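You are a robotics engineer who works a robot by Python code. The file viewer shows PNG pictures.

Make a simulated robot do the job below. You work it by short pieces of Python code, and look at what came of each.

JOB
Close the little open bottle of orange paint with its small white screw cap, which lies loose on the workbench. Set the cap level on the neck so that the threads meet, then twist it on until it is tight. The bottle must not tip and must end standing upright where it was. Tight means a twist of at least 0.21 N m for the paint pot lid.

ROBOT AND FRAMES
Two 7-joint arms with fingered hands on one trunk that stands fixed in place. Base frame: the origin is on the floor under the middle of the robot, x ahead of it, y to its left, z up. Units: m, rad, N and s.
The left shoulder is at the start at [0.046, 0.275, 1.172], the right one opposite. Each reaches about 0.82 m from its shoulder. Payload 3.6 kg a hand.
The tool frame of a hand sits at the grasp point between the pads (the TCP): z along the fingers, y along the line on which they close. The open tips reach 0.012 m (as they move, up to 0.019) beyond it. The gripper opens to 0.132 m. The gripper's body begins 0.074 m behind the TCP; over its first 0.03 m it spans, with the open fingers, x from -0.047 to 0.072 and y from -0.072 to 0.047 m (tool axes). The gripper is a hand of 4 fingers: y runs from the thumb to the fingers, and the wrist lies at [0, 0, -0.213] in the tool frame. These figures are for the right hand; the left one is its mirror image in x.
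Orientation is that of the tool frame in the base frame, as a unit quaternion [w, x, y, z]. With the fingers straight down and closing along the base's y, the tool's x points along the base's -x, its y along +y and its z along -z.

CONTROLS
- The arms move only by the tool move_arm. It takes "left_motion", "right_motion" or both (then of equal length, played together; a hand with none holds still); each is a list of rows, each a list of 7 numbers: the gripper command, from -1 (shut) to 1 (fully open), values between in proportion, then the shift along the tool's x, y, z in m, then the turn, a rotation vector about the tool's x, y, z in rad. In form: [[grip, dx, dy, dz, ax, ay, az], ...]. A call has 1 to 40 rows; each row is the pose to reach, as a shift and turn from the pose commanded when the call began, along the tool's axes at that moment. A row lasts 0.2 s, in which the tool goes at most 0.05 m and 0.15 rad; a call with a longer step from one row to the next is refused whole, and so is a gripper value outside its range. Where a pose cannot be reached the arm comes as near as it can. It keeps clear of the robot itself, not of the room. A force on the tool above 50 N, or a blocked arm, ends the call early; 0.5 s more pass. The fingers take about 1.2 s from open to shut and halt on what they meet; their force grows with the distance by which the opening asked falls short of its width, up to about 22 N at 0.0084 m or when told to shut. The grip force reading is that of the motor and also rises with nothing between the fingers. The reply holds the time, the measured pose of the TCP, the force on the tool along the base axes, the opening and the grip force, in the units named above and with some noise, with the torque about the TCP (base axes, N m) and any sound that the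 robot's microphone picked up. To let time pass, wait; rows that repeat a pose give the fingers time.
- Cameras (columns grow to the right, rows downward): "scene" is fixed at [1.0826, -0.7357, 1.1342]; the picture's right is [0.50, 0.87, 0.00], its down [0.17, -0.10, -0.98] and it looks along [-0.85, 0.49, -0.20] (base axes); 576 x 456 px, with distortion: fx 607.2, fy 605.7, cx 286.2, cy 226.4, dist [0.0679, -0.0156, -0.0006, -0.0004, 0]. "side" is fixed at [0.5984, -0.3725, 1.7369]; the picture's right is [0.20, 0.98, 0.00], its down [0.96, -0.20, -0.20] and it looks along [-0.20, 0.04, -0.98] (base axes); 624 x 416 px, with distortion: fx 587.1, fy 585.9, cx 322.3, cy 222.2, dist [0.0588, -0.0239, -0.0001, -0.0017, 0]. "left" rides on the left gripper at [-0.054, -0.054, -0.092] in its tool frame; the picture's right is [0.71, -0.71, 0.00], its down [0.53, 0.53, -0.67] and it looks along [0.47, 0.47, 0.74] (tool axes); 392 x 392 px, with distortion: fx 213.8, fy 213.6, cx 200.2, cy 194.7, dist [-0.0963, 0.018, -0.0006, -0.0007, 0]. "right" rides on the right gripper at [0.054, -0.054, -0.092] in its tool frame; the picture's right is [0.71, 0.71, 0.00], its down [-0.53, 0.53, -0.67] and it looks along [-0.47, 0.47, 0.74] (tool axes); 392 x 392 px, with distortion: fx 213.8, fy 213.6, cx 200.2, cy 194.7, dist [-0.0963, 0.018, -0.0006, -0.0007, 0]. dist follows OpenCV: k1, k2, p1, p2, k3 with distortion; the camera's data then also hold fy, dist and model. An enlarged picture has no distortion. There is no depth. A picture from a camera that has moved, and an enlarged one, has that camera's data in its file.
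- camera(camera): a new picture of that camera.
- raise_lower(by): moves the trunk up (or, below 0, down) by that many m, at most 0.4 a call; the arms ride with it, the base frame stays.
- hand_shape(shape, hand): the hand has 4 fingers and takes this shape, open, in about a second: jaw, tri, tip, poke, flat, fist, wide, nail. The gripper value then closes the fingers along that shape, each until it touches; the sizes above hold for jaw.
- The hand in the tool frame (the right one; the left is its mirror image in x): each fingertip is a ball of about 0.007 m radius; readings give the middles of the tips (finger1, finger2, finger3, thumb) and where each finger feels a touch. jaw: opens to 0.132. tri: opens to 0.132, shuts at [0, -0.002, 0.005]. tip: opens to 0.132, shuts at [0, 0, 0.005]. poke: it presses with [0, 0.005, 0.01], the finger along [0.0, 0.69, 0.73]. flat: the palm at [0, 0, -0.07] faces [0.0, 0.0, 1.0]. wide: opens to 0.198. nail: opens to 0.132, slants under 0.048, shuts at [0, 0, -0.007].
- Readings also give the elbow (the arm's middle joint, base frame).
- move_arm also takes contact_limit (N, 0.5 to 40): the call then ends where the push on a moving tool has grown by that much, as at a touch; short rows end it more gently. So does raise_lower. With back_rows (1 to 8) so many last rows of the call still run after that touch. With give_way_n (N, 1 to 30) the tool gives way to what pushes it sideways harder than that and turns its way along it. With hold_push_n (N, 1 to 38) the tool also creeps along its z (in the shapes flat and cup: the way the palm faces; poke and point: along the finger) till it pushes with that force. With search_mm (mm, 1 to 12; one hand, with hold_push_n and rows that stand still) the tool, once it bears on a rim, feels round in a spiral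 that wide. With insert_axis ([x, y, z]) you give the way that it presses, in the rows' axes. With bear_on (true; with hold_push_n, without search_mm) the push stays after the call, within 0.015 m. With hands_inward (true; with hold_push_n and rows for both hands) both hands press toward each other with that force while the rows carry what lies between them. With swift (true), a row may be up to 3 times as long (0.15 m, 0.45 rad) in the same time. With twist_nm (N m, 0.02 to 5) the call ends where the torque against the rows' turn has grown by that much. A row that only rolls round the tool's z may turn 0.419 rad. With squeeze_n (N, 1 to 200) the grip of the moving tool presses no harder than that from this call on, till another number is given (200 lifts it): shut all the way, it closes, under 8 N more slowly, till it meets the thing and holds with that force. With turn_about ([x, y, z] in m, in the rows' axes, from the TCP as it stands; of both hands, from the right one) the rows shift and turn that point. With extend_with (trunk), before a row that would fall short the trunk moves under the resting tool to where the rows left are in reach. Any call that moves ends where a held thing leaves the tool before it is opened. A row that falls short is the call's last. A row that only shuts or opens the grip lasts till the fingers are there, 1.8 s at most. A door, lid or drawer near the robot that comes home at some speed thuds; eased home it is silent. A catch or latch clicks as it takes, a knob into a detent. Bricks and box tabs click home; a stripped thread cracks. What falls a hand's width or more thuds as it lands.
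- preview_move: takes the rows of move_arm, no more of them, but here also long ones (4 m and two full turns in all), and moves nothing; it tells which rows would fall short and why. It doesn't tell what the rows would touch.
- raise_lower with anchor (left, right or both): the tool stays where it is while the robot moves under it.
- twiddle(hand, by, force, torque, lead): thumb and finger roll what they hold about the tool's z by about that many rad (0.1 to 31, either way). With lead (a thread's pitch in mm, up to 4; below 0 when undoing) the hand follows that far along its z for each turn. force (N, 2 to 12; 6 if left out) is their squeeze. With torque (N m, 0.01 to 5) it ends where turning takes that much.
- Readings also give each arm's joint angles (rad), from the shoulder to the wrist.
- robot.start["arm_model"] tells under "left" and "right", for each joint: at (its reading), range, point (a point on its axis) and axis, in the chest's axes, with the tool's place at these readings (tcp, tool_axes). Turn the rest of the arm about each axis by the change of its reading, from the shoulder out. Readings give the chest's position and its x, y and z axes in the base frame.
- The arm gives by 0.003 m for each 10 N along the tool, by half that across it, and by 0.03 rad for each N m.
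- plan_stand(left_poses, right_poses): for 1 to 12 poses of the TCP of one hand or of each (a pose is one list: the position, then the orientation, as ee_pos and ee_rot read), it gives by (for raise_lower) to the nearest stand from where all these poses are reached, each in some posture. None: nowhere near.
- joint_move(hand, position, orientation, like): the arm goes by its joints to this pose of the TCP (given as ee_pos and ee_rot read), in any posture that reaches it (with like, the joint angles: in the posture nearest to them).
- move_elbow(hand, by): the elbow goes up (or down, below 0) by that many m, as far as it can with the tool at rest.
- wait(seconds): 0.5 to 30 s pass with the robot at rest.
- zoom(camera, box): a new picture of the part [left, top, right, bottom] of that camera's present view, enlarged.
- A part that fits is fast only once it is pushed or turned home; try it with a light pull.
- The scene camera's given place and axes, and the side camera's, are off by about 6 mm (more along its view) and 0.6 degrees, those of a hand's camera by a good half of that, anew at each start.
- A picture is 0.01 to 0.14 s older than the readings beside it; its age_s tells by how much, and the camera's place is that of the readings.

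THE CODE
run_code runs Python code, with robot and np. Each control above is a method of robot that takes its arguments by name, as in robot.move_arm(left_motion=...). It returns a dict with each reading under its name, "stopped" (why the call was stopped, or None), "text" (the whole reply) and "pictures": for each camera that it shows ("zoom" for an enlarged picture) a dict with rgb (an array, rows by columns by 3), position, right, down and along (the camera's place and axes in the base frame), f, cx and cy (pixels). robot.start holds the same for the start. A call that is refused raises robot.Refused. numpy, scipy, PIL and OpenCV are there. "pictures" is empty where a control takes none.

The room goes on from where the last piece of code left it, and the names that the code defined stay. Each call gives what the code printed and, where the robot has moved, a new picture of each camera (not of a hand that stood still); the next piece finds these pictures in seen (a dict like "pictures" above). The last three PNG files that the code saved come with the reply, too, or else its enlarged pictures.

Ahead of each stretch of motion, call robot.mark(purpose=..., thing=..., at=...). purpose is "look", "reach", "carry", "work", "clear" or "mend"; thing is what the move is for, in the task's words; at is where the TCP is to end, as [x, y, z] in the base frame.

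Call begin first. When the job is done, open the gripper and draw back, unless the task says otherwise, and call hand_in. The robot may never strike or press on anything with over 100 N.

Request:
begin()

```text
The code runs in /workdir/runs/start0.
t: 0.0
left_ee_pos: [0.4157, -0.0557, 1.0588]
left_ee_rot: [0.0, 0.001, 1.0, 0.0]
left_contact_force: [0.7, 0.0, 1.0]
left_torque: [0.0, -0.02, -0.01]
left_finger_gap: 0.1316
left_grip_force: 0.1
left_shape: jaw
left_fingertips: [[-0.072, 0.0002, 0.0055], [0.0, 0.0734, 0.0051], [0.0727, -0.0001, 0.0048], [-0.0002, -0.0724, 0.0045]]
left_joint angles: [1.796, 0.291, -1.168, 1.347, -1.412, 1.705, -0.127]
left_elbow: [0.3484, 0.2207, 1.2298]
right_ee_pos: [0.3657, -0.385, 1.0957]
right_ee_rot: [-0.001, -0.001, 1.0, 0.0]
right_contact_force: [-0.6, -0.5, -0.3]
right_torque: [0.0, 0.02, 0.0]
right_finger_gap: 0.1319
right_grip_force: 0.0
right_shape: jaw
right_fingertips: [[0.0726, 0.0008, 0.0051], [0.0001, 0.0727, 0.0045], [-0.0716, -0.0003, 0.0052], [-0.0002, -0.0732, 0.004]]
right_joint angles: [1.026, 1.484, -0.463, 2.011, -1.285, 1.957, 2.419]
right_elbow: [0.1682, -0.5641, 1.1938]
trunk travel left (down, up): [-0.425, 0.251]
chest position: [0.0076, 0.0011, 1.1484]
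chest axes: [[0.9996, -0.0002, -0.0295], [0.0002, 1.0, 0.0001], [0.0295, -0.0001, 0.9996]]
at 0 s; pictures: scene, right, left, side
```

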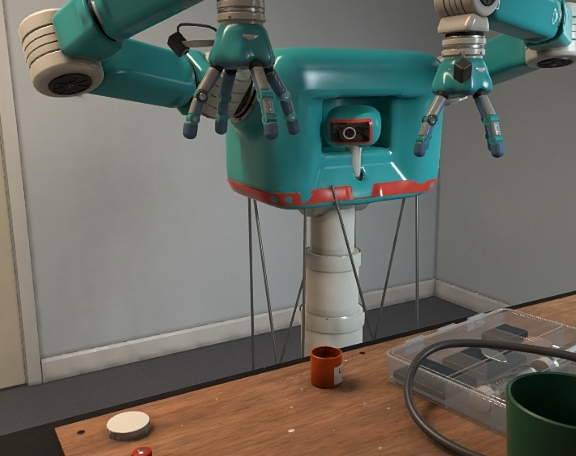

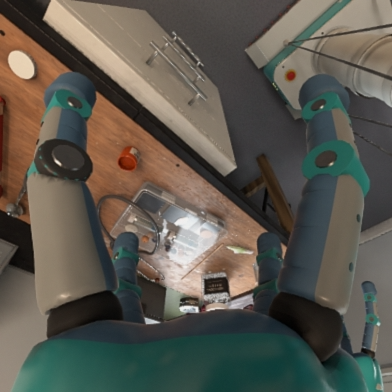

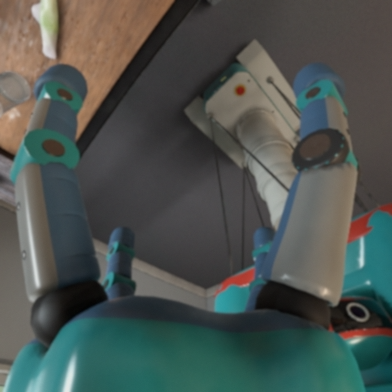

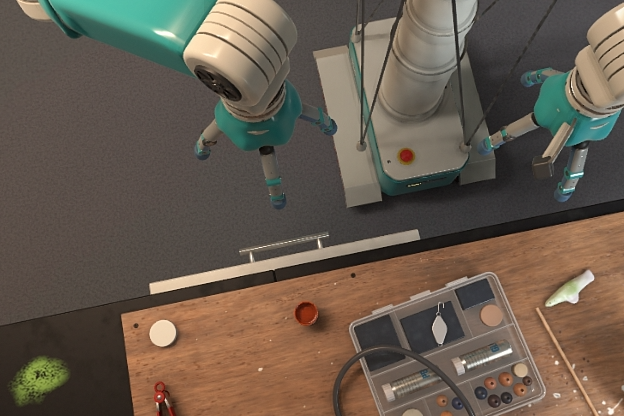

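```python
import json
from PIL import Image
S=robot.start
print(S.keys())
for k,v in S['pictures'].items():
    print(k,{a:(b if a!='rgb' else b.shape) for a,b in v.items()})
print(S['arm_model'])
z1=robot.zoom(camera='scene',box=[285,330,365,400])
z2=robot.zoom(camera='scene',box=[90,390,170,456])
z3=robot.zoom(camera='side',box=[270,280,345,345])
for z in (z1,z2,z3):
    print({a:(b if a!='rgb' else b.shape) for a,b in z['pictures']['zoom'].items()})
```

```text
dict_keys(['stopped', 'text', 't', 'left_ee_pos', 'left_ee_rot', 'left_contact_force', 'left_torque', 'left_finger_gap', 'left_grip_force', 'left_shape', 'left_fingertips', 'left_joint angles', 'left_elbow', 'right_ee_pos', 'right_ee_rot', 'right_contact_force', 'right_torque', 'right_finger_gap', 'right_grip_force', 'right_shape', 'right_fingertips', 'right_joint angles', 'right_elbow', 'trunk travel left (down, up)', 'chest position', 'chest axes', 'pictures', 'arm_model'])
scene {'position': array([ 1.0826, -0.7357,  1.1342]), 'right': array([0.4959, 0.8684, 0.    ]), 'down': array([ 0.1748, -0.0998, -0.9795]), 'along': array([-0.8506,  0.4857, -0.2013]), 'f': 607.2, 'cx': 286.2, 'cy': 226.4, 'fy': 605.7, 'dist': array([ 0.0679, -0.0156, -0.0006, -0.0004,  0.    ]), 'model': 'radial', 'age_s': 0.041, 'rgb': (456, 576, 3)}
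right {'position': array([ 0.3129, -0.4392,  1.1893]), 'right': array([-0.7062,  0.708 , -0.0012]), 'down': array([0.5254, 0.5252, 0.6694]), 'along': array([ 0.4746,  0.4721, -0.7429]), 'f': 213.8, 'cx': 200.2, 'cy': 194.7, 'fy': 213.6, 'dist': array([-0.0963,  0.018 , -0.0006, -0.0007,  0.    ]), 'model': 'radial', 'age_s': 0.019, 'rgb': (392, 392, 3)}
left {'position': array([ 0.4678, -0.1114,  1.1527]), 'right': array([-7.068e-01, -7.074e-01,  5.000e-04]), 'down': array([-0.5265,  0.5264,  0.6676]), 'along': array([-0.4725,  0.4717, -0.7445]), 'f': 213.8, 'cx': 200.2, 'cy': 194.7, 'fy': 213.6, 'dist': array([-0.0963,  0.018 , -0.0006, -0.0007,  0.    ]), 'model': 'radial', 'age_s': 0.034, 'rgb': (392, 392, 3)}
side {'position': array([ 0.5984, -0.3725,  1.7369]), 'right': array([0.1998, 0.9798, 0.    ]), 'down': array([ 0.9601, -0.1958, -0.1996]), 'along': array([-0.1956,  0.0399, -0.9799]), 'f': 587.1, 'cx': 322.3, 'cy': 222.2, 'fy': 585.9, 'dist': array([ 0.0588, -0.0239, -0.0001, -0.0017,  0.    ]), 'model': 'radial', 'age_s': 0.052, 'rgb': (416, 624, 3)}
{'left': {'at': [1.79577, 0.29095, -1.16693, 1.34757, -1.4118, 1.70449, -0.12793], 'range': [[-1.15192, 2.96706], [-0.40143, 2.56563], [-2.56563, 2.56563], [0.03491, 2.51327], [-2.86234, 2.86234], [-2.00713, 2.00713], [-3.00197, 3.00197]], 'point': [[0.019, 0.2146, 0.0015], [0.0385, 0.2754, 0.025], [0.1298, 0.2684, 0.0448], [0.3398, 0.2232, 0.0936], [0.3794, 0.1369, 0.1116], [0.4033, -0.0556, 0.1385], [0.405, -0.0556, 0.0835]], 'axis': [[0.0003, -0.9554, -0.2955], [-0.224, -0.288, 0.9311], [-0.9746, 0.0746, -0.2113], [0.2025, -0.1104, -0.973], [-0.1222, 0.983, -0.137], [0.9914, 0.1273, 0.0292], [-0.0295, 0.0001, 0.9996]], 'slides': [False, False, False, False, False, False, False], 'tcp': [0.4096, -0.0556, -0.0743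], 'tool_axes': [[-0.9996, 0.0002, -0.0295], [0.0002, 1.0, -0.0001], [0.0295, -0.0001, -0.9996]]}, 'right': {'at': [1.0259, 1.48301, -0.46286, 2.01132, -1.28474, 1.95651, 2.41885], 'range': [[-1.15192, 2.96706], [-0.40143, 2.56563], [-2.56563, 2.56563], [0.03491, 2.51327], [-2.86234, 2.86234], [-2.00713, 2.00713], [-3.00197, 3.00197]], 'point': [[0.019, -0.2145, 0.0015], [0.0362, -0.2797, 0.0108], [0.0664, -0.3679, 0.0189], [0.1608, -0.5642, 0.0517], [0.2349, -0.521, 0.0963], [0.3526, -0.3849, 0.1736], [0.3543, -0.3849, 0.1186]], 'axis': [[-0.0003, -0.9553, 0.2956], [-0.5176, -0.2528, -0.8174], [0.3233, -0.9423, 0.0867], [-0.4777, -0.0835, 0.8746], [0.601, 0.6951, 0.3946], [-0.7495, 0.6615, -0.0237], [0.0311, -0.0006, -0.9995]], 'slides': [False, False, False, False, False, False, False], 'tcp': [0.3592, -0.385, -0.0392], 'tool_axes': [[-0.9995, 0.0002, -0.0311], [0.0002, 1.0, -0.0006], [0.0311, -0.0006, -0.9995]]}}
{'position': array([ 1.0826, -0.7357,  1.1342]), 'right': array([0.4959, 0.8684, 0.    ]), 'down': array([ 0.1748, -0.0998, -0.9795]), 'along': array([-0.8506,  0.4857, -0.2013]), 'f': 3964.2, 'cx': 35.3, 'cy': -676.4, 'age_s': 0.041, 'rgb': (454, 576, 3)}
{'position': array([ 1.0826, -0.7357,  1.1342]), 'right': array([0.4959, 0.8684, 0.    ]), 'down': array([ 0.1748, -0.0998, -0.9795]), 'along': array([-0.8506,  0.4857, -0.2013]), 'f': 4219.4, 'cx': 1360.9, 'cy': -1127.7, 'age_s': 0.041, 'rgb': (454, 576, 3)}
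{'position': array([ 0.5984, -0.3725,  1.7369]), 'right': array([0.1998, 0.9798, 0.    ]), 'down': array([ 0.9601, -0.1958, -0.1996]), 'along': array([-0.1956,  0.0399, -0.9799]), 'f': 3745.4, 'cx': 406.0, 'cy': -369.2, 'age_s': 0.052, 'rgb': (414, 624, 3)}
at 0 s; pictures: 002_zoom.png, 003_zoom.png, 004_zoom.png
```

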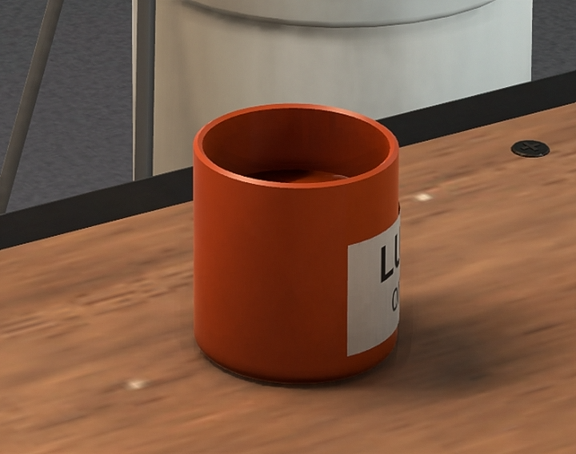

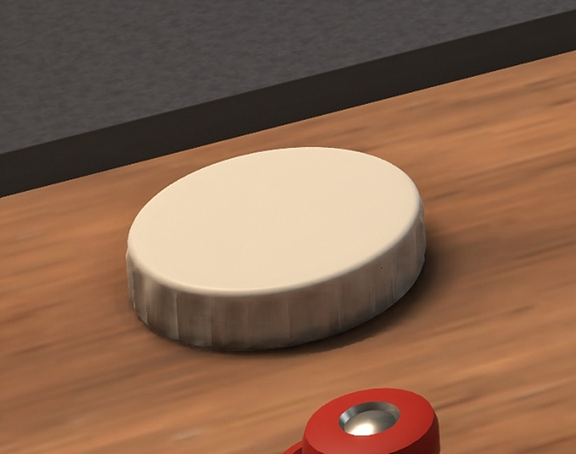

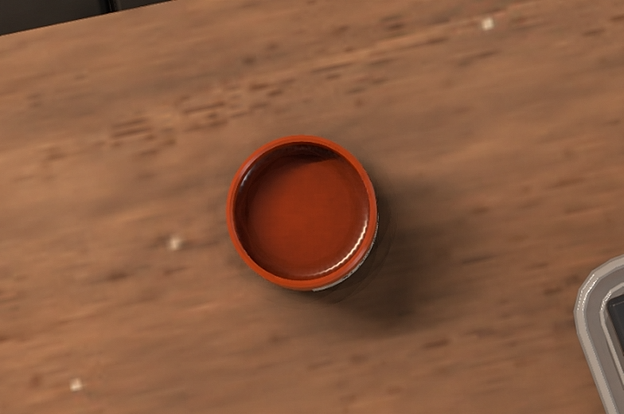

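```python
import cv2
z4=robot.zoom(camera='side',box=[125,300,200,365])
z5=robot.zoom(camera='right',box=[100,130,160,190])
z6=robot.zoom(camera='right',box=[0,35,60,95])
Z=[z['pictures']['zoom'] for z in (z1,z2,z3,z4,z5,z6)]
for z in Z[3:]:
    print({a:(b if a!='rgb' else b.shape) for a,b in z.items()})
def ray(c,u,v):
    if 'dist' in c and c.get('dist') is not None:
        K=np.array([[c['f'],0,c['cx']],[0,c.get('fy',c['f']),c['cy']],[0,0,1]])
        x,y=cv2.undistortPoints(np.array([[[u,v]]],float),K,np.array(c['dist'],float))[0,0]
    else:
        x=(u-c['cx'])/c['f'];y=(v-c['cy'])/c.get('fy',c['f'])
    d=x*c['right']+y*c['down']+c['along']
    return np.array(c['position']),d/np.linalg.norm(d)
def proj(c,P):
    P=np.atleast_2d(P)-c['position']
    X=np.stack([P@c['right'],P@c['down'],P@c['along']],1)
    K=np.array([[c['f'],0,c['cx']],[0,c.get('fy',c['f']),c['cy']],[0,0,1]])
    d=np.array(c['dist'],float) if c.get('dist') is not None else np.zeros(5)
    return cv2.projectPoints(X,np.zeros(3),np.zeros(3),K,d)[0][:,0]
def tri(rs):
    A=np.zeros((3,3));b=np.zeros(3)
    for o,d in rs:
        M=np.eye(3)-np.outer(d,d);A+=M;b+=M@o
    p=np.linalg.solve(A,b)
    return p,[np.linalg.norm(np.cross(p-o,d)) for o,d in rs]
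def atz(r,z):
    o,d=r;return o+d*(z-o[2])/d[2]
print(tri([ray(Z[0],296.5,145),ray(Z[2],302.5,212.5)]))
```

```text
{'position': array([ 0.5984, -0.3725,  1.7369]), 'right': array([0.1998, 0.9798, 0.    ]), 'down': array([ 0.9601, -0.1958, -0.1996]), 'along': array([-0.1956,  0.0399, -0.9799]), 'f': 3745.4, 'cx': 1323.1, 'cy': -493.6, 'age_s': 0.052, 'rgb': (414, 624, 3)}
{'position': array([ 0.3129, -0.4392,  1.1893]), 'right': array([-0.7062,  0.708 , -0.0012]), 'down': array([0.5254, 0.5252, 0.6694]), 'along': array([ 0.4746,  0.4721, -0.7429]), 'f': 1333.8, 'cx': 643.2, 'cy': 418.4, 'age_s': 0.019, 'rgb': (392, 392, 3)}
{'position': array([ 0.3129, -0.4392,  1.1893]), 'right': array([-0.7062,  0.708 , -0.0012]), 'down': array([0.5254, 0.5252, 0.6694]), 'along': array([ 0.4746,  0.4721, -0.7429]), 'f': 1095.3, 'cx': 1154.6, 'cy': 928.4, 'age_s': 0.019, 'rgb': (392, 392, 3)}
(array([ 0.5547161 , -0.38581719,  0.86199135]), [np.float64(0.002317688043148164), np.float64(0.00231768804314829)])
at 0 s; pictures: 005_zoom.png, 006_zoom.png, 007_zoom.png
```

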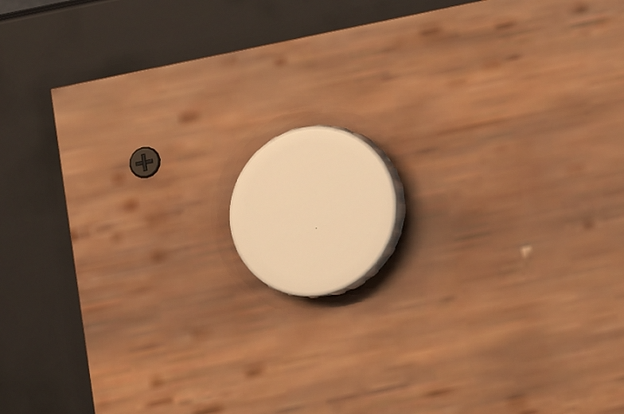

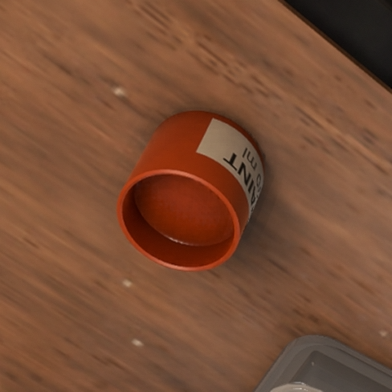

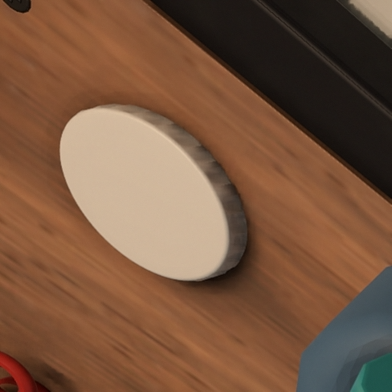

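```python
B=[ray(Z[0],296.5,145),ray(Z[2],302.5,212.5),ray(Z[4],179.5,220)]
C=[ray(Z[1],274,219),ray(Z[3],313,211),ray(Z[5],145,193)]
import itertools
for nm,R_ in (('B',B),('C',C)):
    print(nm,tri(R_))
    for i,j in itertools.combinations(range(3),2): print(i,j,tri([R_[i],R_[j]]))
pb=tri(B)[0];pc=tri(C)[0]
def sz(c,p,px): return px*((p-c['position'])@c['along'])/c['f']
print('bottle d',sz(Z[0],pb,206),sz(Z[2],pb,151))
print('cap d',sz(Z[3],pc,172),sz(Z[1],pc,298))
# heights
for h in (0.03,0.035,0.04,0.045):
    n=Z[0]['position']-pb;n[2]=0;n/=np.linalg.norm(n)
    print(h,proj(Z[0],[pb+n*.0175,pb+n*.0175-[0,0,h]]))
for h in (0.008,0.01,0.012):
    n=Z[1]['position']-pc;n[2]=0;n/=np.linalg.norm(n)
    print(h,proj(Z[1],[pc+n*.0205,pc+n*.0205-[0,0,h]]))
sp=S['pictures']
print('screw',tri([ray(Z[0],530,149),ray(sp['side'],353,275.5),ray(sp['right'],177.5,165)]))
print('screw2',tri([ray(sp['scene'],81,432),ray(Z[3],145,162),ray(Z[5],17,0)]))
for k in ('scene','side'):
    Image.fromarray(sp[k]['rgb']).resize((sp[k]['rgb'].shape[1]*2,sp[k]['rgb'].shape[0]*2),Image.LANCZOS).save(k+'.png')
```

```text
B (array([ 0.55667632, -0.38512212,  0.86497105]), [np.float64(0.0024435668507516825), np.float64(0.004032767808641128), np.float64(0.0037617687545431285)])
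0 1 (array([ 0.5547161 , -0.38581719,  0.86199135]), [np.float64(0.002317688043148164), np.float64(0.00231768804314829)])
0 2 (array([ 0.55944091, -0.38398533,  0.86412836]), [np.float64(0.0020522203017111023), np.float64(0.0020522203017111266)])
1 2 (array([ 0.55358466, -0.38568953,  0.87417078]), [np.float64(0.0018686731122824721), np.float64(0.0018686731122824665)])
C (array([ 0.54064477, -0.60090702,  0.83407758]), [np.float64(0.001573851348083188), np.float64(0.004618905512191469), np.float64(0.0038142746598063835)])
0 1 (array([ 0.53811847, -0.60235407,  0.83204025]), [np.float64(0.0025209012748086948), np.float64(0.002520901274808659)])
0 2 (array([ 0.54351059, -0.59985375,  0.83337414]), [np.float64(0.0013511403067254725), np.float64(0.0013511403067258036)])
1 2 (array([ 0.53870099, -0.59894509,  0.84077421]), [np.float64(0.003589707725082427), np.float64(0.003589707725082206)])
bottle d 0.03491129681823396 0.03475494408154852
cap d 0.040727232895171515 0.04144842208870115
0.03 [[292.19311257 173.11465763]
 [289.84524702 341.64432701]]
0.035 [[292.19311257 173.11465763]
 [289.45810218 369.43356362]]
0.04 [[292.19311257 173.11465763]
 [289.07213319 397.13839778]]
0.045 [[292.19311257 173.11465763]
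 [288.6873347  424.75921343]]
0.008 [[274.48075077 283.02772654]
 [277.55472197 337.12778917]]
0.01 [[274.48075077 283.02772654]
 [278.32049867 350.60500316]]
0.012 [[274.48075077 283.02772654]
 [279.08519354 364.06317753]]
screw (array([ 0.51352053, -0.3035048 ,  0.83088619]), [np.float64(0.0028636159992181404), np.float64(0.00463123179011331), np.float64(0.0039028613129154684)])
screw2 (array([ 0.52146284, -0.64002493,  0.82566045]), [np.float64(0.0015051995176580918), np.float64(0.005720083279198878), np.float64(0.005219329461235655)])
at 0 s; pictures: scene.png, side.png
```

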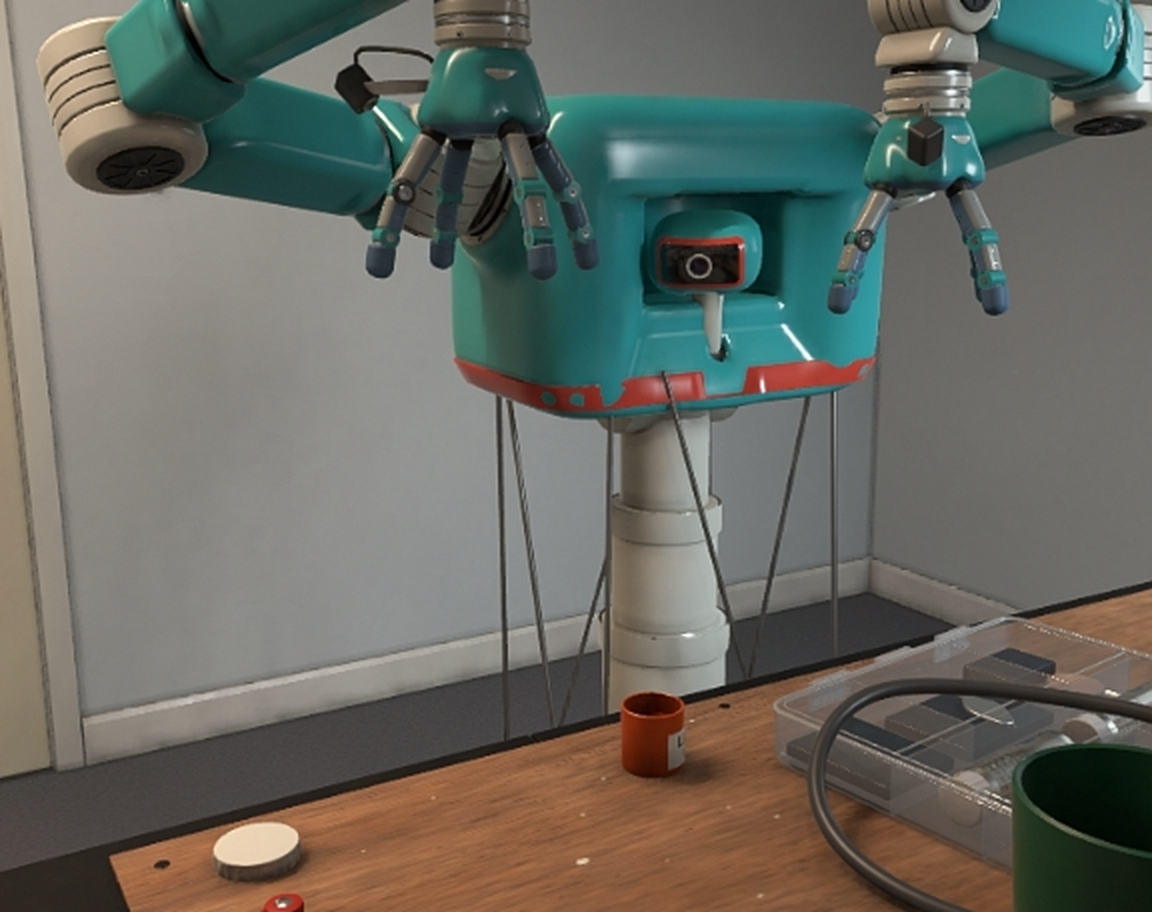

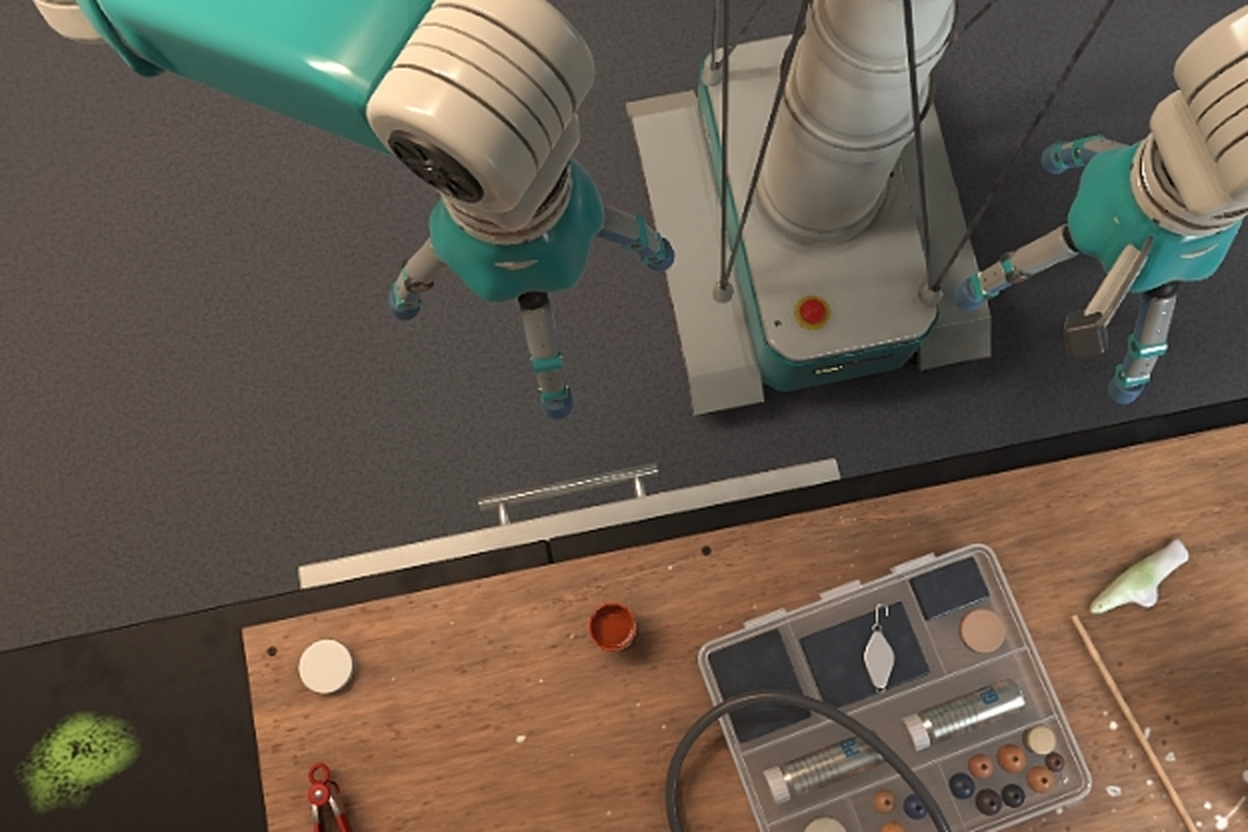

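```python
from scipy.spatial.transform import Rotation as Ro
def q2R(q): return Ro.from_quat([q[1],q[2],q[3],q[0]])
def R2q(R):
    x,y,z,w=R.as_quat();return [float(w),float(x),float(y),float(z)]
R0=q2R([0,0,1,0])
def Rdown(yaw): return Ro.from_rotvec([0,0,yaw])*R0   # yaw ccw from above
def pose(p,yaw): return [float(x) for x in p]+R2q(Rdown(yaw))
for P in ([pose([.541,-.601,.835],0)],[pose([.557,-.385,.865],0)],[pose([.541,-.601,.835],3),pose([.541,-.601,.90],3),pose([.557,-.385,.865],4),pose([.557,-.385,.865],0),pose([.557,-.385,.95],0)]):
    r=robot.plan_stand(right_poses=P);print(r['text'])
def rel(p0,Ra,p,Rb,g):
    return [float(g)]+list(map(float,Ra.inv().apply(np.array(p)-p0)))+list(map(float,(Ra.inv()*Rb).as_rotvec()))
p0=np.array(S['right_ee_pos'])
r=robot.preview_move(right_motion=[rel(p0,R0,[.541,-.601,.92],Rdown(2.5),0),rel(p0,R0,[.541,-.601,.835],Rdown(2.5),0)])
print(r)
for uv in [(300,588),(700,505),(1000,452)]:
    print(atz(ray(sp['side'],uv[0]/2,uv[1]/2),0.828))
print(atz(ray(sp['side'],350,330),0.85),atz(ray(sp['side'],336,400),0.84),atz(ray(sp['side'],160,383),0.83))
```

```text
by: None
by: -0.1
by: None
{'stopped': None, 'text': 'every row is in reach\nright fingertips at the last pose, as now bent (base frame): [[0.598, -0.644, 0.832], [0.498, -0.659, 0.832], [0.483, -0.558, 0.832], [0.584, -0.543, 0.832]]', 'every row is in reach': '', 'right fingertips at the last pose, as now bent (base frame)': [[0.598, -0.644, 0.832], [0.498, -0.659, 0.832], [0.483, -0.558, 0.832], [0.584, -0.543, 0.832]], 'pictures': {}}
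[ 0.47447137 -0.61636857  0.828     ]
[ 0.473086   -0.30273595  0.828     ]
[ 0.47878081 -0.06299129  0.828     ]
[ 0.58979878 -0.32875287  0.85      ] [ 0.68373876 -0.36932752  0.84      ] [ 0.60791593 -0.61937567  0.83      ]
at 0 s; pictures: scene, side
```

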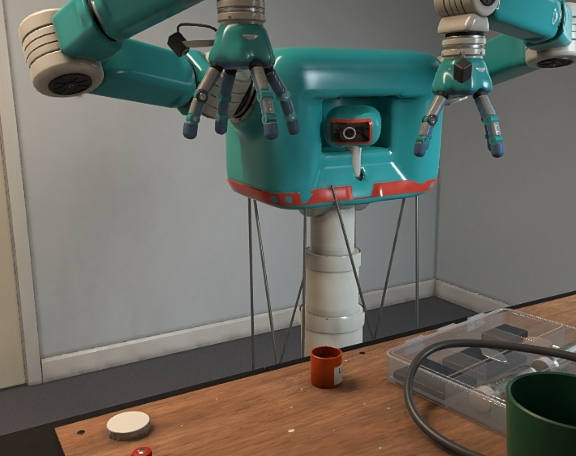

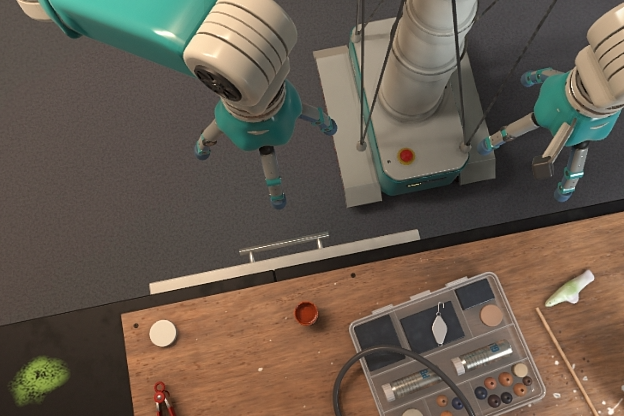

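```python
from scipy.optimize import least_squares
AM=S['arm_model']
def fk(hand,q,st=S,pts=False):
    m=AM[hand];R=np.eye(3);t=np.zeros(3);P=[]
    for i in range(7):
        a=np.array(m['axis'][i]);a/=np.linalg.norm(a);p=np.array(m['point'][i])
        P.append(R@p+t)
        Ri=Ro.from_rotvec(a*(q[i]-m['at'][i])).as_matrix()
        t=R@(p-Ri@p)+t;R=R@Ri
    C=np.array(st['chest axes']).T;c=np.array(st['chest position'])
    pos=C@(R@np.array(m['tcp'])+t)+c;Rm=C@R@np.array(m['tool_axes']).T
    if pts: return pos,Rm,[C@p+c for p in P]
    return pos,Rm
print(fk('right',S['right_joint angles']))
def ik(hand,p,R,q0,st=S):
    lo,hi=np.array(AM[hand]['range']).T
    def f(q):
        pos,Rm=fk(hand,q,st)
        return np.r_[(pos-p)*10,(Ro.from_matrix(Rm)*R.inv()).as_rotvec(),0.01*(q-q0)]
    s=least_squares(f,np.clip(q0,lo+1e-3,hi-1e-3),bounds=(lo,hi))
    return s.x,np.linalg.norm(s.fun[:3])/10,np.linalg.norm(s.fun[3:6])
q=np.array(S['right_joint angles'])
for a in np.linspace(0,1,8)[1:]:
    q,e1,e2=ik('right',p0+(np.array([.541,-.601,.835])-p0)*a,Rdown(2.5*a),q);print(q.round(2),round(e1,4),round(e2,3))
for a in np.linspace(0,1,5)[1:]:
    q,e1,e2=ik('right',np.array([.541,-.601,.835])+np.array([.016,.216,.03])*a,Rdown(2.5+2*a),q);print(q.round(2),round(e1,4),round(e2,3))
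for y in (0,1,2,2.5,3,4):
    print(y,[robot.plan_stand(right_poses=[pose(p,y)])['text'] for p in ([.541,-.601,.835],[.557,-.385,.865])])
for dx in (0.01,0.02,0.03,0.05):
    r=robot.preview_move(right_motion=[rel(p0,R0,[.541,-.601,.92],Rdown(2.5),0),rel(p0,R0,[.541+dx,-.601,.835],Rdown(2.5),0)])
    print(dx,r['text'])
```

```text
(array([ 0.36537253, -0.38440479,  1.0987331 ]), array([[-1.00001616,  0.00169049,  0.00164433],
       [ 0.00170961,  0.9999977 , -0.00147088],
       [-0.00164673, -0.00146815, -1.00001669]]))
[ 0.91  1.48 -0.48  1.92 -1.41  1.88  1.91] 0.0 0.0
[ 0.84  1.45 -0.52  1.81 -1.51  1.81  1.41] 0.0 0.0
[ 0.81  1.41 -0.57  1.66 -1.59  1.74  0.91] 0.0 0.0
[ 0.82  1.34 -0.63  1.48 -1.67  1.68  0.42] 0.0 0.0
[ 0.85  1.26 -0.69  1.26 -1.73  1.61 -0.09] 0.0 0.0
[ 0.91  1.14 -0.76  0.95 -1.78  1.54 -0.63] 0.0 0.0
[ 1.1   0.89 -0.83  0.3  -1.83  1.42 -1.35] 0.0001 0.002
[ 0.99  1.01 -0.84  0.77 -1.8   1.47 -1.52] 0.0 0.0
[ 0.99  1.02 -0.87  0.98 -1.79  1.5  -1.83] 0.0 0.0
[ 1.02  0.99 -0.9   1.11 -1.79  1.52 -2.16] 0.0 0.0
[ 1.06  0.94 -0.95  1.19 -1.79  1.54 -2.52] 0.0 0.0
0 ['by: None', 'by: -0.1']
1 ['by: None', 'by: -0.1']
2 ['by: None', 'by: -0.1']
2.5 ['by: None', 'by: -0.1']
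3 ['by: None', 'by: -0.1']
4 ['by: None', 'by: -0.1']
0.01 right hand would fall short: row 2 (row 2: the arm is stretched; short by 0.021 m and 0.0 rad; the last pose is in reach with the trunk moved by -0.05 m; with extend_with the robot looks for a place from which the rows are in reach)
right fingertips at the last pose, as now bent (base frame): [[0.608, -0.644, 0.832], [0.508, -0.659, 0.832], [0.493, -0.558, 0.832], [0.594, -0.543, 0.832]]
0.02 right hand would fall short: row 2 (row 2: the arm is stretched; short by 0.042 m and 0.0 rad; the last pose is in reach with the trunk moved by -0.1 m; with extend_with the robot looks for a place from which the rows are in reach)
right fingertips at the last pose, as now bent (base frame): [[0.618, -0.644, 0.832], [0.518, -0.659, 0.832], [0.503, -0.558, 0.832], [0.604, -0.543, 0.832]]
0.03 right hand would fall short: row 2 (row 2: the arm is stretched; short by 0.055 m and 0.0 rad; the last pose is in reach with the trunk moved by -0.15 m; with extend_with the robot looks for a place from which the rows are in reach)
right fingertips at the last pose, as now bent (base frame): [[0.628, -0.644, 0.832], [0.528, -0.659, 0.832], [0.513, -0.558, 0.832], [0.614, -0.543, 0.832]]
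0.05 right hand would fall short: row 2 (row 2: the arm is stretched; short by 0.075 m and 0.0 rad; no clear posture reaches the last pose from here; it does with the tool turned by [-0.314, -0.419, 0.0] rad about the base axes; with extend_with the robot looks for a place from which the rows are in reach)
right fingertips at the last pose, as now bent (base frame): [[0.648, -0.644, 0.832], [0.548, -0.659, 0.832], [0.533, -0.558, 0.832], [0.634, -0.543, 0.832]]
at 0 s; pictures: scene, side
```

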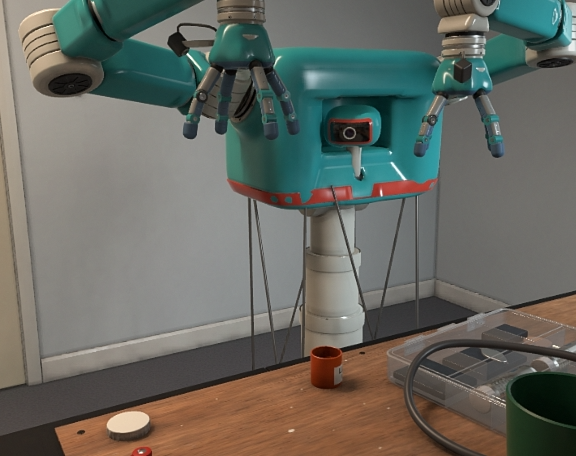

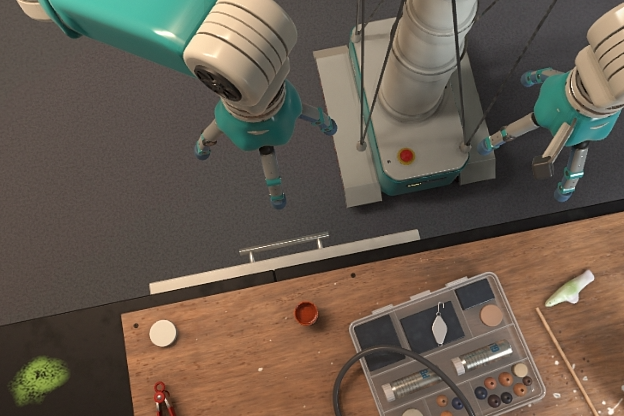

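```python
def zoomat(cam,pic,P,half):
    u,v=proj(pic,P)[0]
    H,W=pic['rgb'].shape[:2]
    hx=half;hy=half*H/W
    l=min(max(u-hx,0),W-2*hx);t=min(max(v-hy,0),H-2*hy)
    return robot.zoom(camera=cam,box=[int(l),int(t),int(l+2*hx),int(t+2*hy)])['pictures']['zoom']
FP={'s1':np.array([.5135,-.3035,.829]),'s2':np.array([.5215,-.640,.827]),'w':atz(ray(sp['side'],260,369),.829)}
print(FP)
ZF={}
tiles=[]
for cam,half in (('scene',40),('side',40),('right',30)):
    row=[]
    for k,P in FP.items():
        z=zoomat(cam,sp[cam],P,half);ZF[cam,k]=z
        im=np.zeros((456,624,3),np.uint8);h,w=z['rgb'].shape[:2];im[:h,:w]=z['rgb']
        u,v=proj(z,P)[0];print(cam,k,u,v)
        cv2.circle(im,(int(u),int(v)),40,(0,255,0),1);row.append(im)
    tiles.append(np.hstack(row))
Image.fromarray(np.vstack(tiles)).save('t.png')
print(robot.plan_stand(left_poses=[[.557,-.385,.85]+R2q(Ro.from_matrix(np.array([[0,0,-1],[.79,.61,0],[.61,-.79,0]]).T))])['text'])
```

```text
{'s1': array([ 0.5135, -0.3035,  0.829 ]), 's2': array([ 0.5215, -0.64  ,  0.827 ]), 'w': array([ 0.61850891, -0.47153964,  0.829     ])}
scene s1 290.09722095451593 232.1290707011442
scene s2 294.4330289282557 262.78083709438283
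scene w 290.8076775047243 242.6990603448919
side s1 312.04027252042937 209.37581249176617
side s2 317.6158136983952 208.7098184121195
side w 312.15296216304137 210.9556859432446
right s1 201.5480630427634 201.38802860665618
right s2 8.183861626875341 181.36997805613203
right w 206.15694174337705 201.64841021088534
by: None
at 0 s; pictures: scene, side, t.png
```

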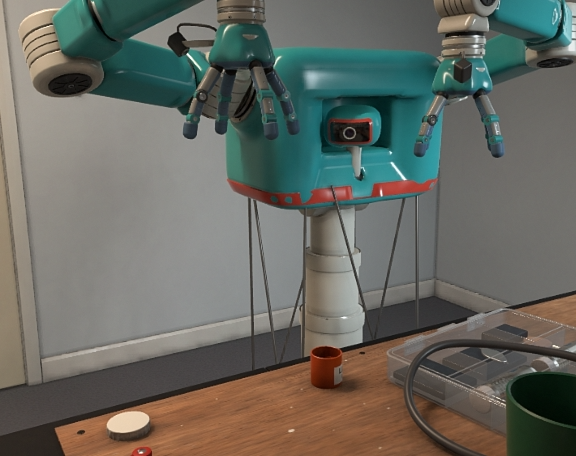

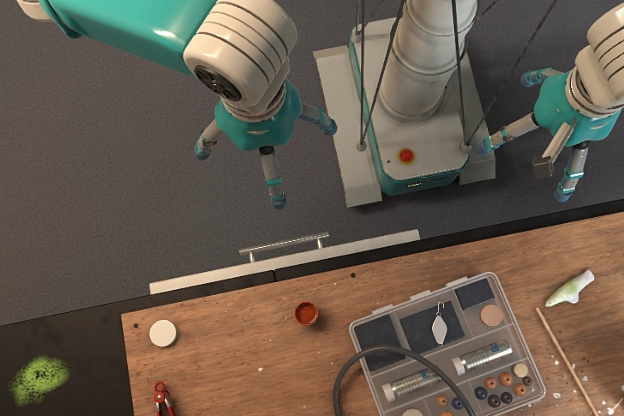

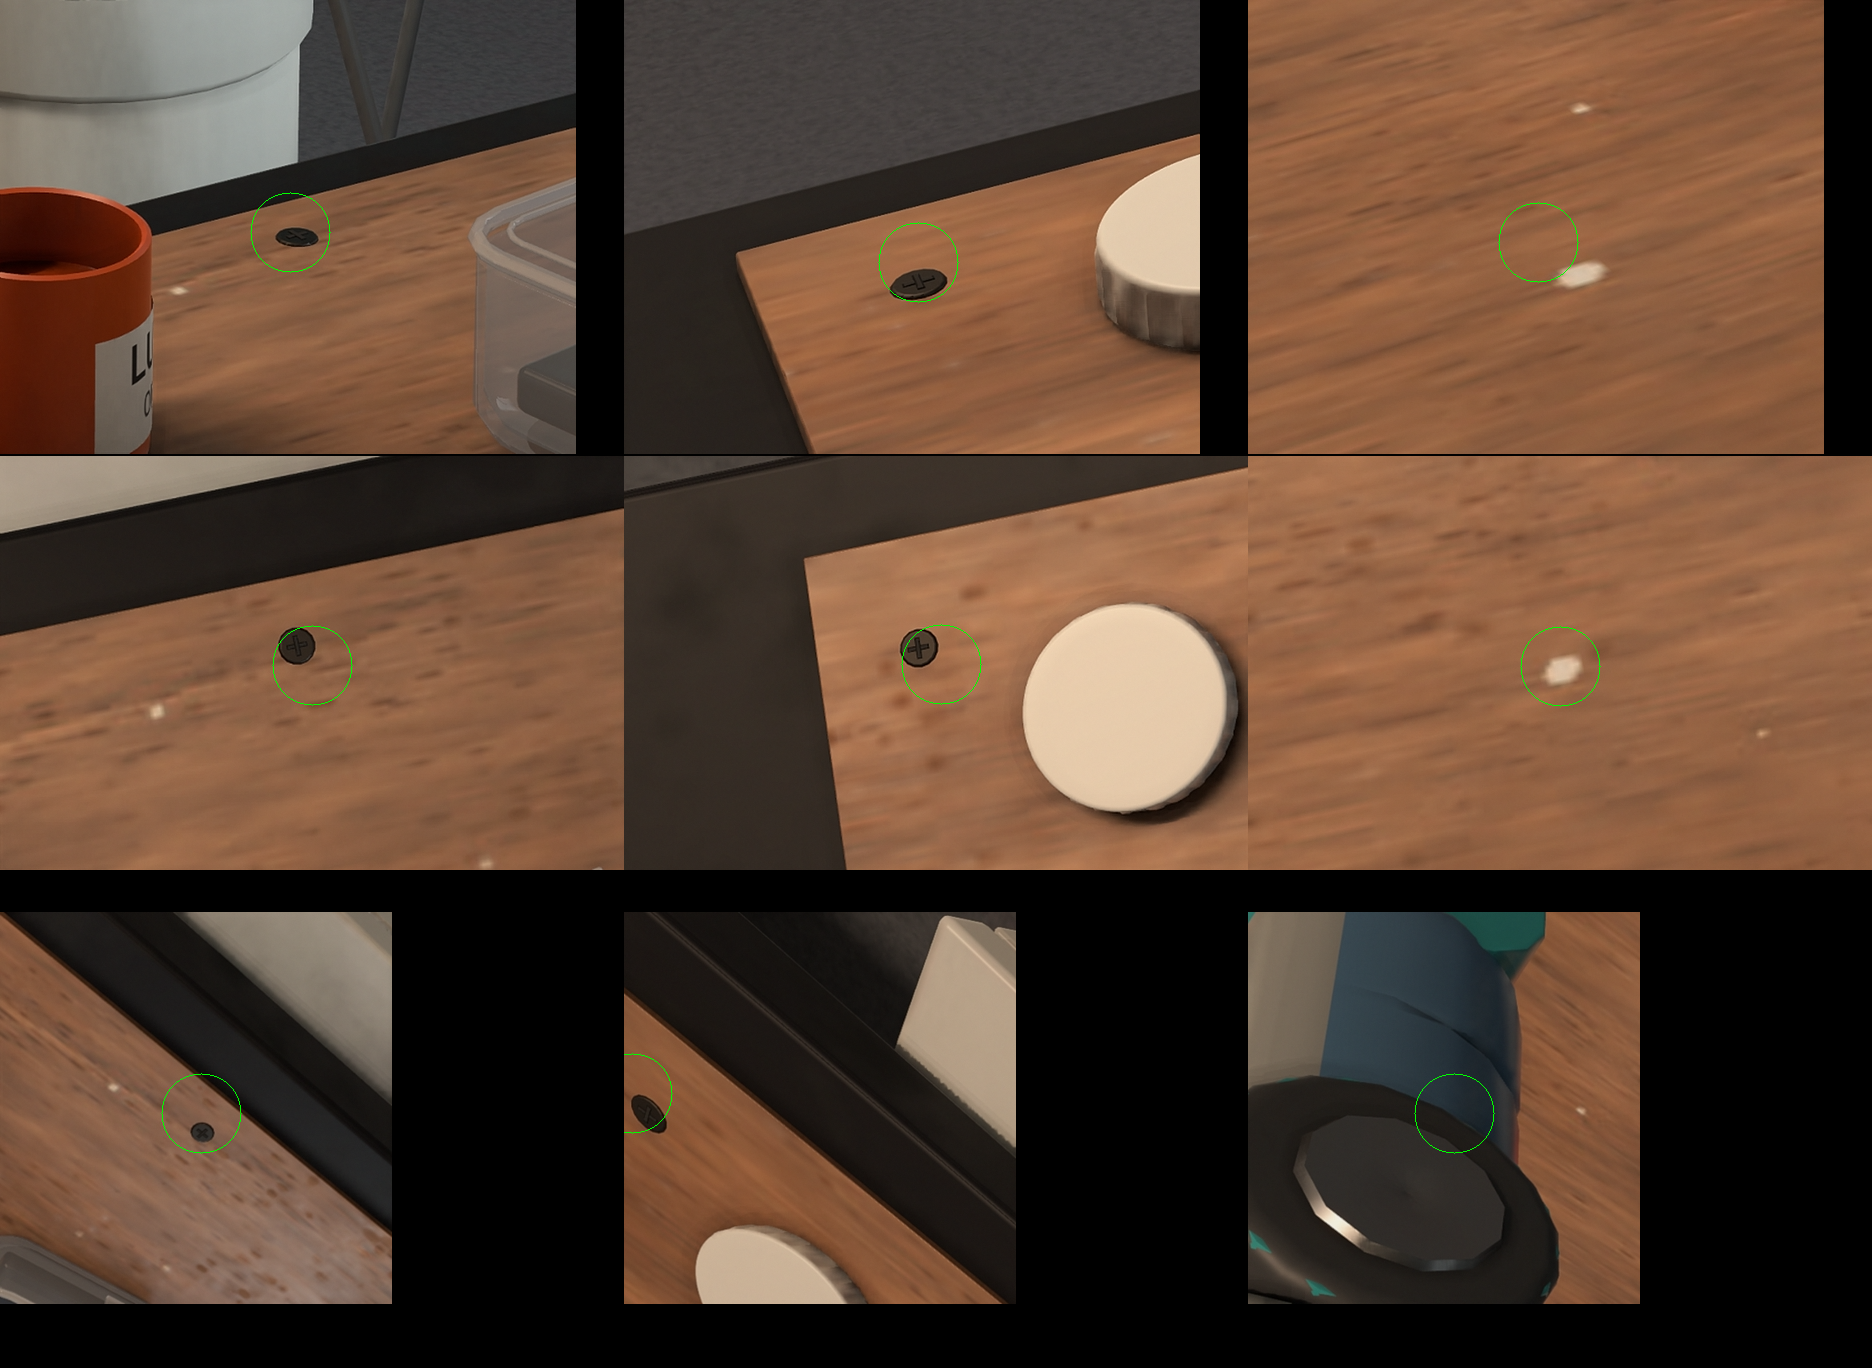

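```python
OBS=[] # (camname, pic, feature, u, v, toolpose or None)
T0=(np.array(S['right_ee_pos']),q2R(S['right_ee_rot']))
for cam,pic,k,u,v in [('scene',ZF['scene','s1'],'s1',297,236.5),('scene',ZF['scene','s1'],'b',178,290.5),('scene',ZF['scene','s2'],'s2',294,283),('scene',ZF['scene','w'],'w',334,274.5),
 ('side',ZF['side','s1'],'s1',297,190),('side',ZF['side','s1'],'b',157,255.5),('side',ZF['side','s2'],'s2',295,192),('side',ZF['side','w'],'w',314.5,214),
 ('right',ZF['right','s1'],'s1',202,220),('right',ZF['right','s1'],'b',113.5,175),('right',ZF['right','s2'],'s2',25,202),
 ('scene',Z[0],'B',296.5,145),('side',Z[2],'B',302.5,212.5),('right',Z[4],'B',179.5,220),
 ('scene',Z[1],'C',274,219),('side',Z[3],'C',313,211),('right',Z[5],'C',145,193),
 ('scene',Z[0],'a',135,385),('side',Z[2],'a',175,243),('right',Z[4],'a',119,92)]:
    OBS.append((cam,pic,k,u,v,0))
robot.mark(purpose='reach',thing='small white screw cap',at=[0.541,-0.601,0.835])
r=robot.raise_lower(by=-0.12)
print(r['text'])
```

```text
t: 2.0
left_ee_pos: [0.4149, -0.0545, 0.9409]
left_ee_rot: [0.0, 0.001, 1.0, 0.0]
left_contact_force: [0.3, 0.4, 0.4]
left_torque: [0.01, -0.02, 0.01]
left_finger_gap: 0.1316
left_grip_force: 0.0
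left_shape: jaw
left_fingertips: [[-0.072, 0.0002, 0.0055], [0.0, 0.0734, 0.0051], [0.0727, -0.0001, 0.0048], [-0.0002, -0.0724, 0.0045]]
left_joint angles: [1.881, 0.33, -1.194, 1.407, -1.372, 1.681, -0.082]
left_elbow: [0.3612, 0.2257, 1.1165]
right_ee_pos: [0.366, -0.3862, 0.9756]
right_ee_rot: [0.0, 0.0, 1.0, 0.0]
right_contact_force: [0.2, -0.4, 0.7]
right_torque: [0.01, 0.05, 0.02]
right_finger_gap: 0.1319
right_grip_force: 0.1
right_shape: jaw
right_fingertips: [[0.0726, 0.0008, 0.0051], [0.0001, 0.0727, 0.0045], [-0.0716, -0.0003, 0.0052], [-0.0002, -0.0732, 0.004]]
right_joint angles: [1.087, 1.581, -0.483, 2.058, -1.227, 1.899, 2.417]
right_elbow: [0.1691, -0.571, 1.0903]
trunk travel left (down, up): [-0.305, 0.371]
chest position: [0.0181, 0.0005, 1.027]
chest axes: [[0.9956, -0.0002, -0.0932], [0.0002, 1.0, 0.0], [0.0932, 0.0, 0.9956]]
at 2 s; pictures: scene, right, left, side
```

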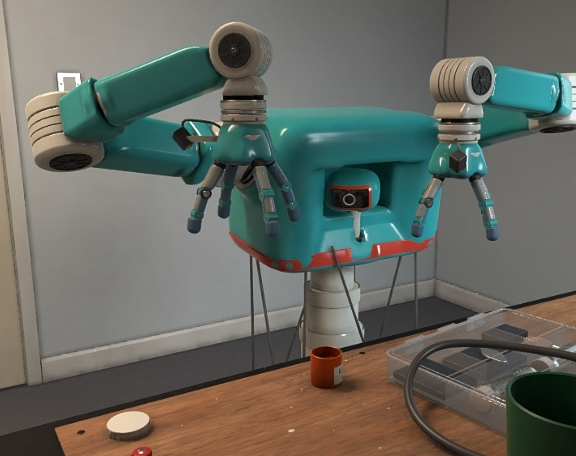

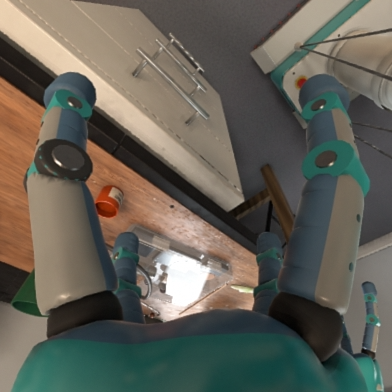

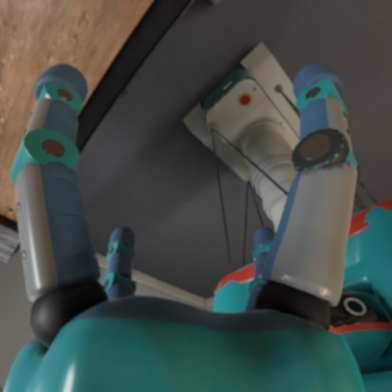

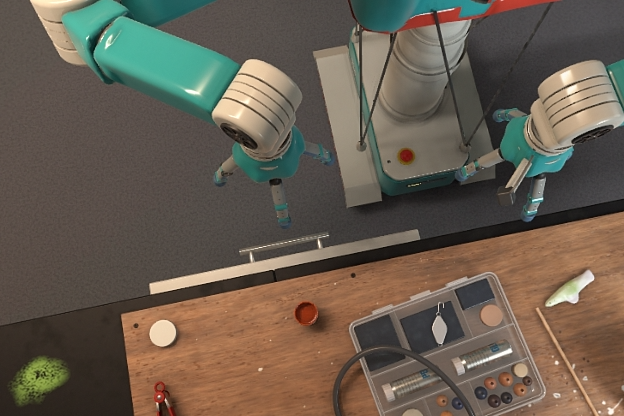

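```python
st1=r
pic=robot.camera(camera='right')['pictures']['right']
zb1=zoomat('right',pic,pb,30); zs1=zoomat('right',pic,FP['s1'],30)
def tile(zs,name,cols=3,marks=None):
    ims=[]
    for i,z in enumerate(zs):
        im=np.zeros((456,624,3),np.uint8);h,w=z['rgb'].shape[:2];im[:h,:w]=z['rgb'];ims.append(im)
    while len(ims)%cols: ims.append(np.zeros((456,624,3),np.uint8))
    Image.fromarray(np.vstack([np.hstack(ims[i:i+cols]) for i in range(0,len(ims),cols)])).save(name)
cmd={'p':np.array([0.366,-0.3855,0.9757]),'yaw':0.0,'g':1.0}
def gcmd(gap): return 2*gap/0.132-1
def rows_for(ps,yaws,gs):
    Ra=Rdown(cmd['yaw']);out=[]
    for p,y,g in zip(ps,yaws,gs):
        d=Ra.inv().apply(np.array(p)-cmd['p'])
        out.append([float(g),*map(float,d),0.,0.,float(-(y-cmd['yaw']))])
    return out
def ease(n,ramp=3):
    v=np.minimum(np.minimum(np.arange(1,n+1),np.arange(n,0,-1))/ramp,1.0);return np.cumsum(v)/v.sum()
s=ease(18,3)
tgt=np.array([0.541,-0.601,0.875])
ps=[np.r_[cmd['p'][:2]+(tgt[:2]-cmd['p'][:2])*(1-(1-a)**1.3),cmd['p'][2]+(tgt[2]-cmd['p'][2])*a**1.5] for a in s]
rows=rows_for(ps,2.15*s,[1+(gcmd(0.066)-1)*min(1,a*1.3) for a in s])
print(robot.preview_move(right_motion=rows)['text'])
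robot.mark(purpose='reach',thing='small white screw cap',at=tgt.tolist())
r=robot.move_arm(right_motion=rows);st2=r
cmd.update(p=tgt,yaw=2.15,g=gcmd(0.066))
print(r['text'])
pic2=robot.camera(camera='right')['pictures']['right']
zc2=zoomat('right',pic2,pc,45); zs2=zoomat('right',pic2,FP['s2'],32)
tile([zb1,zs1,zc2,zs2],'t.png',2)
```

```text
every row is in reach
right fingertips at the last pose, as now bent (base frame): [[0.579, -0.661, 0.872], [0.48, -0.64, 0.872], [0.501, -0.54, 0.872], [0.601, -0.561, 0.872]]
t: 6.9
left_ee_pos: [0.4151, -0.0561, 0.9393]
left_ee_rot: [-0.001, 0.001, 1.0, 0.0]
left_contact_force: [0.1, -0.1, 0.0]
left_torque: [0.04, 0.01, -0.02]
left_finger_gap: 0.1316
left_grip_force: 0.0
left_shape: jaw
left_fingertips: [[-0.072, 0.0002, 0.0055], [0.0, 0.0734, 0.0051], [0.0727, -0.0001, 0.0048], [-0.0002, -0.0724, 0.0045]]
left_joint angles: [1.874, 0.328, -1.199, 1.41, -1.375, 1.676, -0.08]
left_elbow: [0.3645, 0.2264, 1.1176]
right_ee_pos: [0.5389, -0.6005, 0.8775]
right_ee_rot: [0.0, 0.879, -0.477, 0.0]
right_contact_force: [-0.8, -0.3, 1.2]
right_torque: [0.01, 0.01, 0.02]
right_finger_gap: 0.0656
right_grip_force: 0.0
right_shape: jaw
right_fingertips: [[0.0402, -0.0005, 0.0047], [0.0002, 0.0404, 0.0052], [-0.0405, -0.0002, 0.0051], [-0.0001, -0.04, 0.005]]
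right_joint angles: [1.267, 1.216, -0.848, 0.756, -1.735, 1.731, -0.778]
right_elbow: [0.2661, -0.5157, 1.0517]
right joints allow a turn about the tool's z of: [3.84, -2.094]
trunk travel left (down, up): [-0.305, 0.371]
chest position: [0.0207, -0.0014, 1.0301]
chest axes: [[0.9958, 0.0, -0.0912], [0.0001, 1.0, 0.0002], [0.0912, -0.0002, 0.9958]]
at 7 s; pictures: scene, right, side, t.png
```

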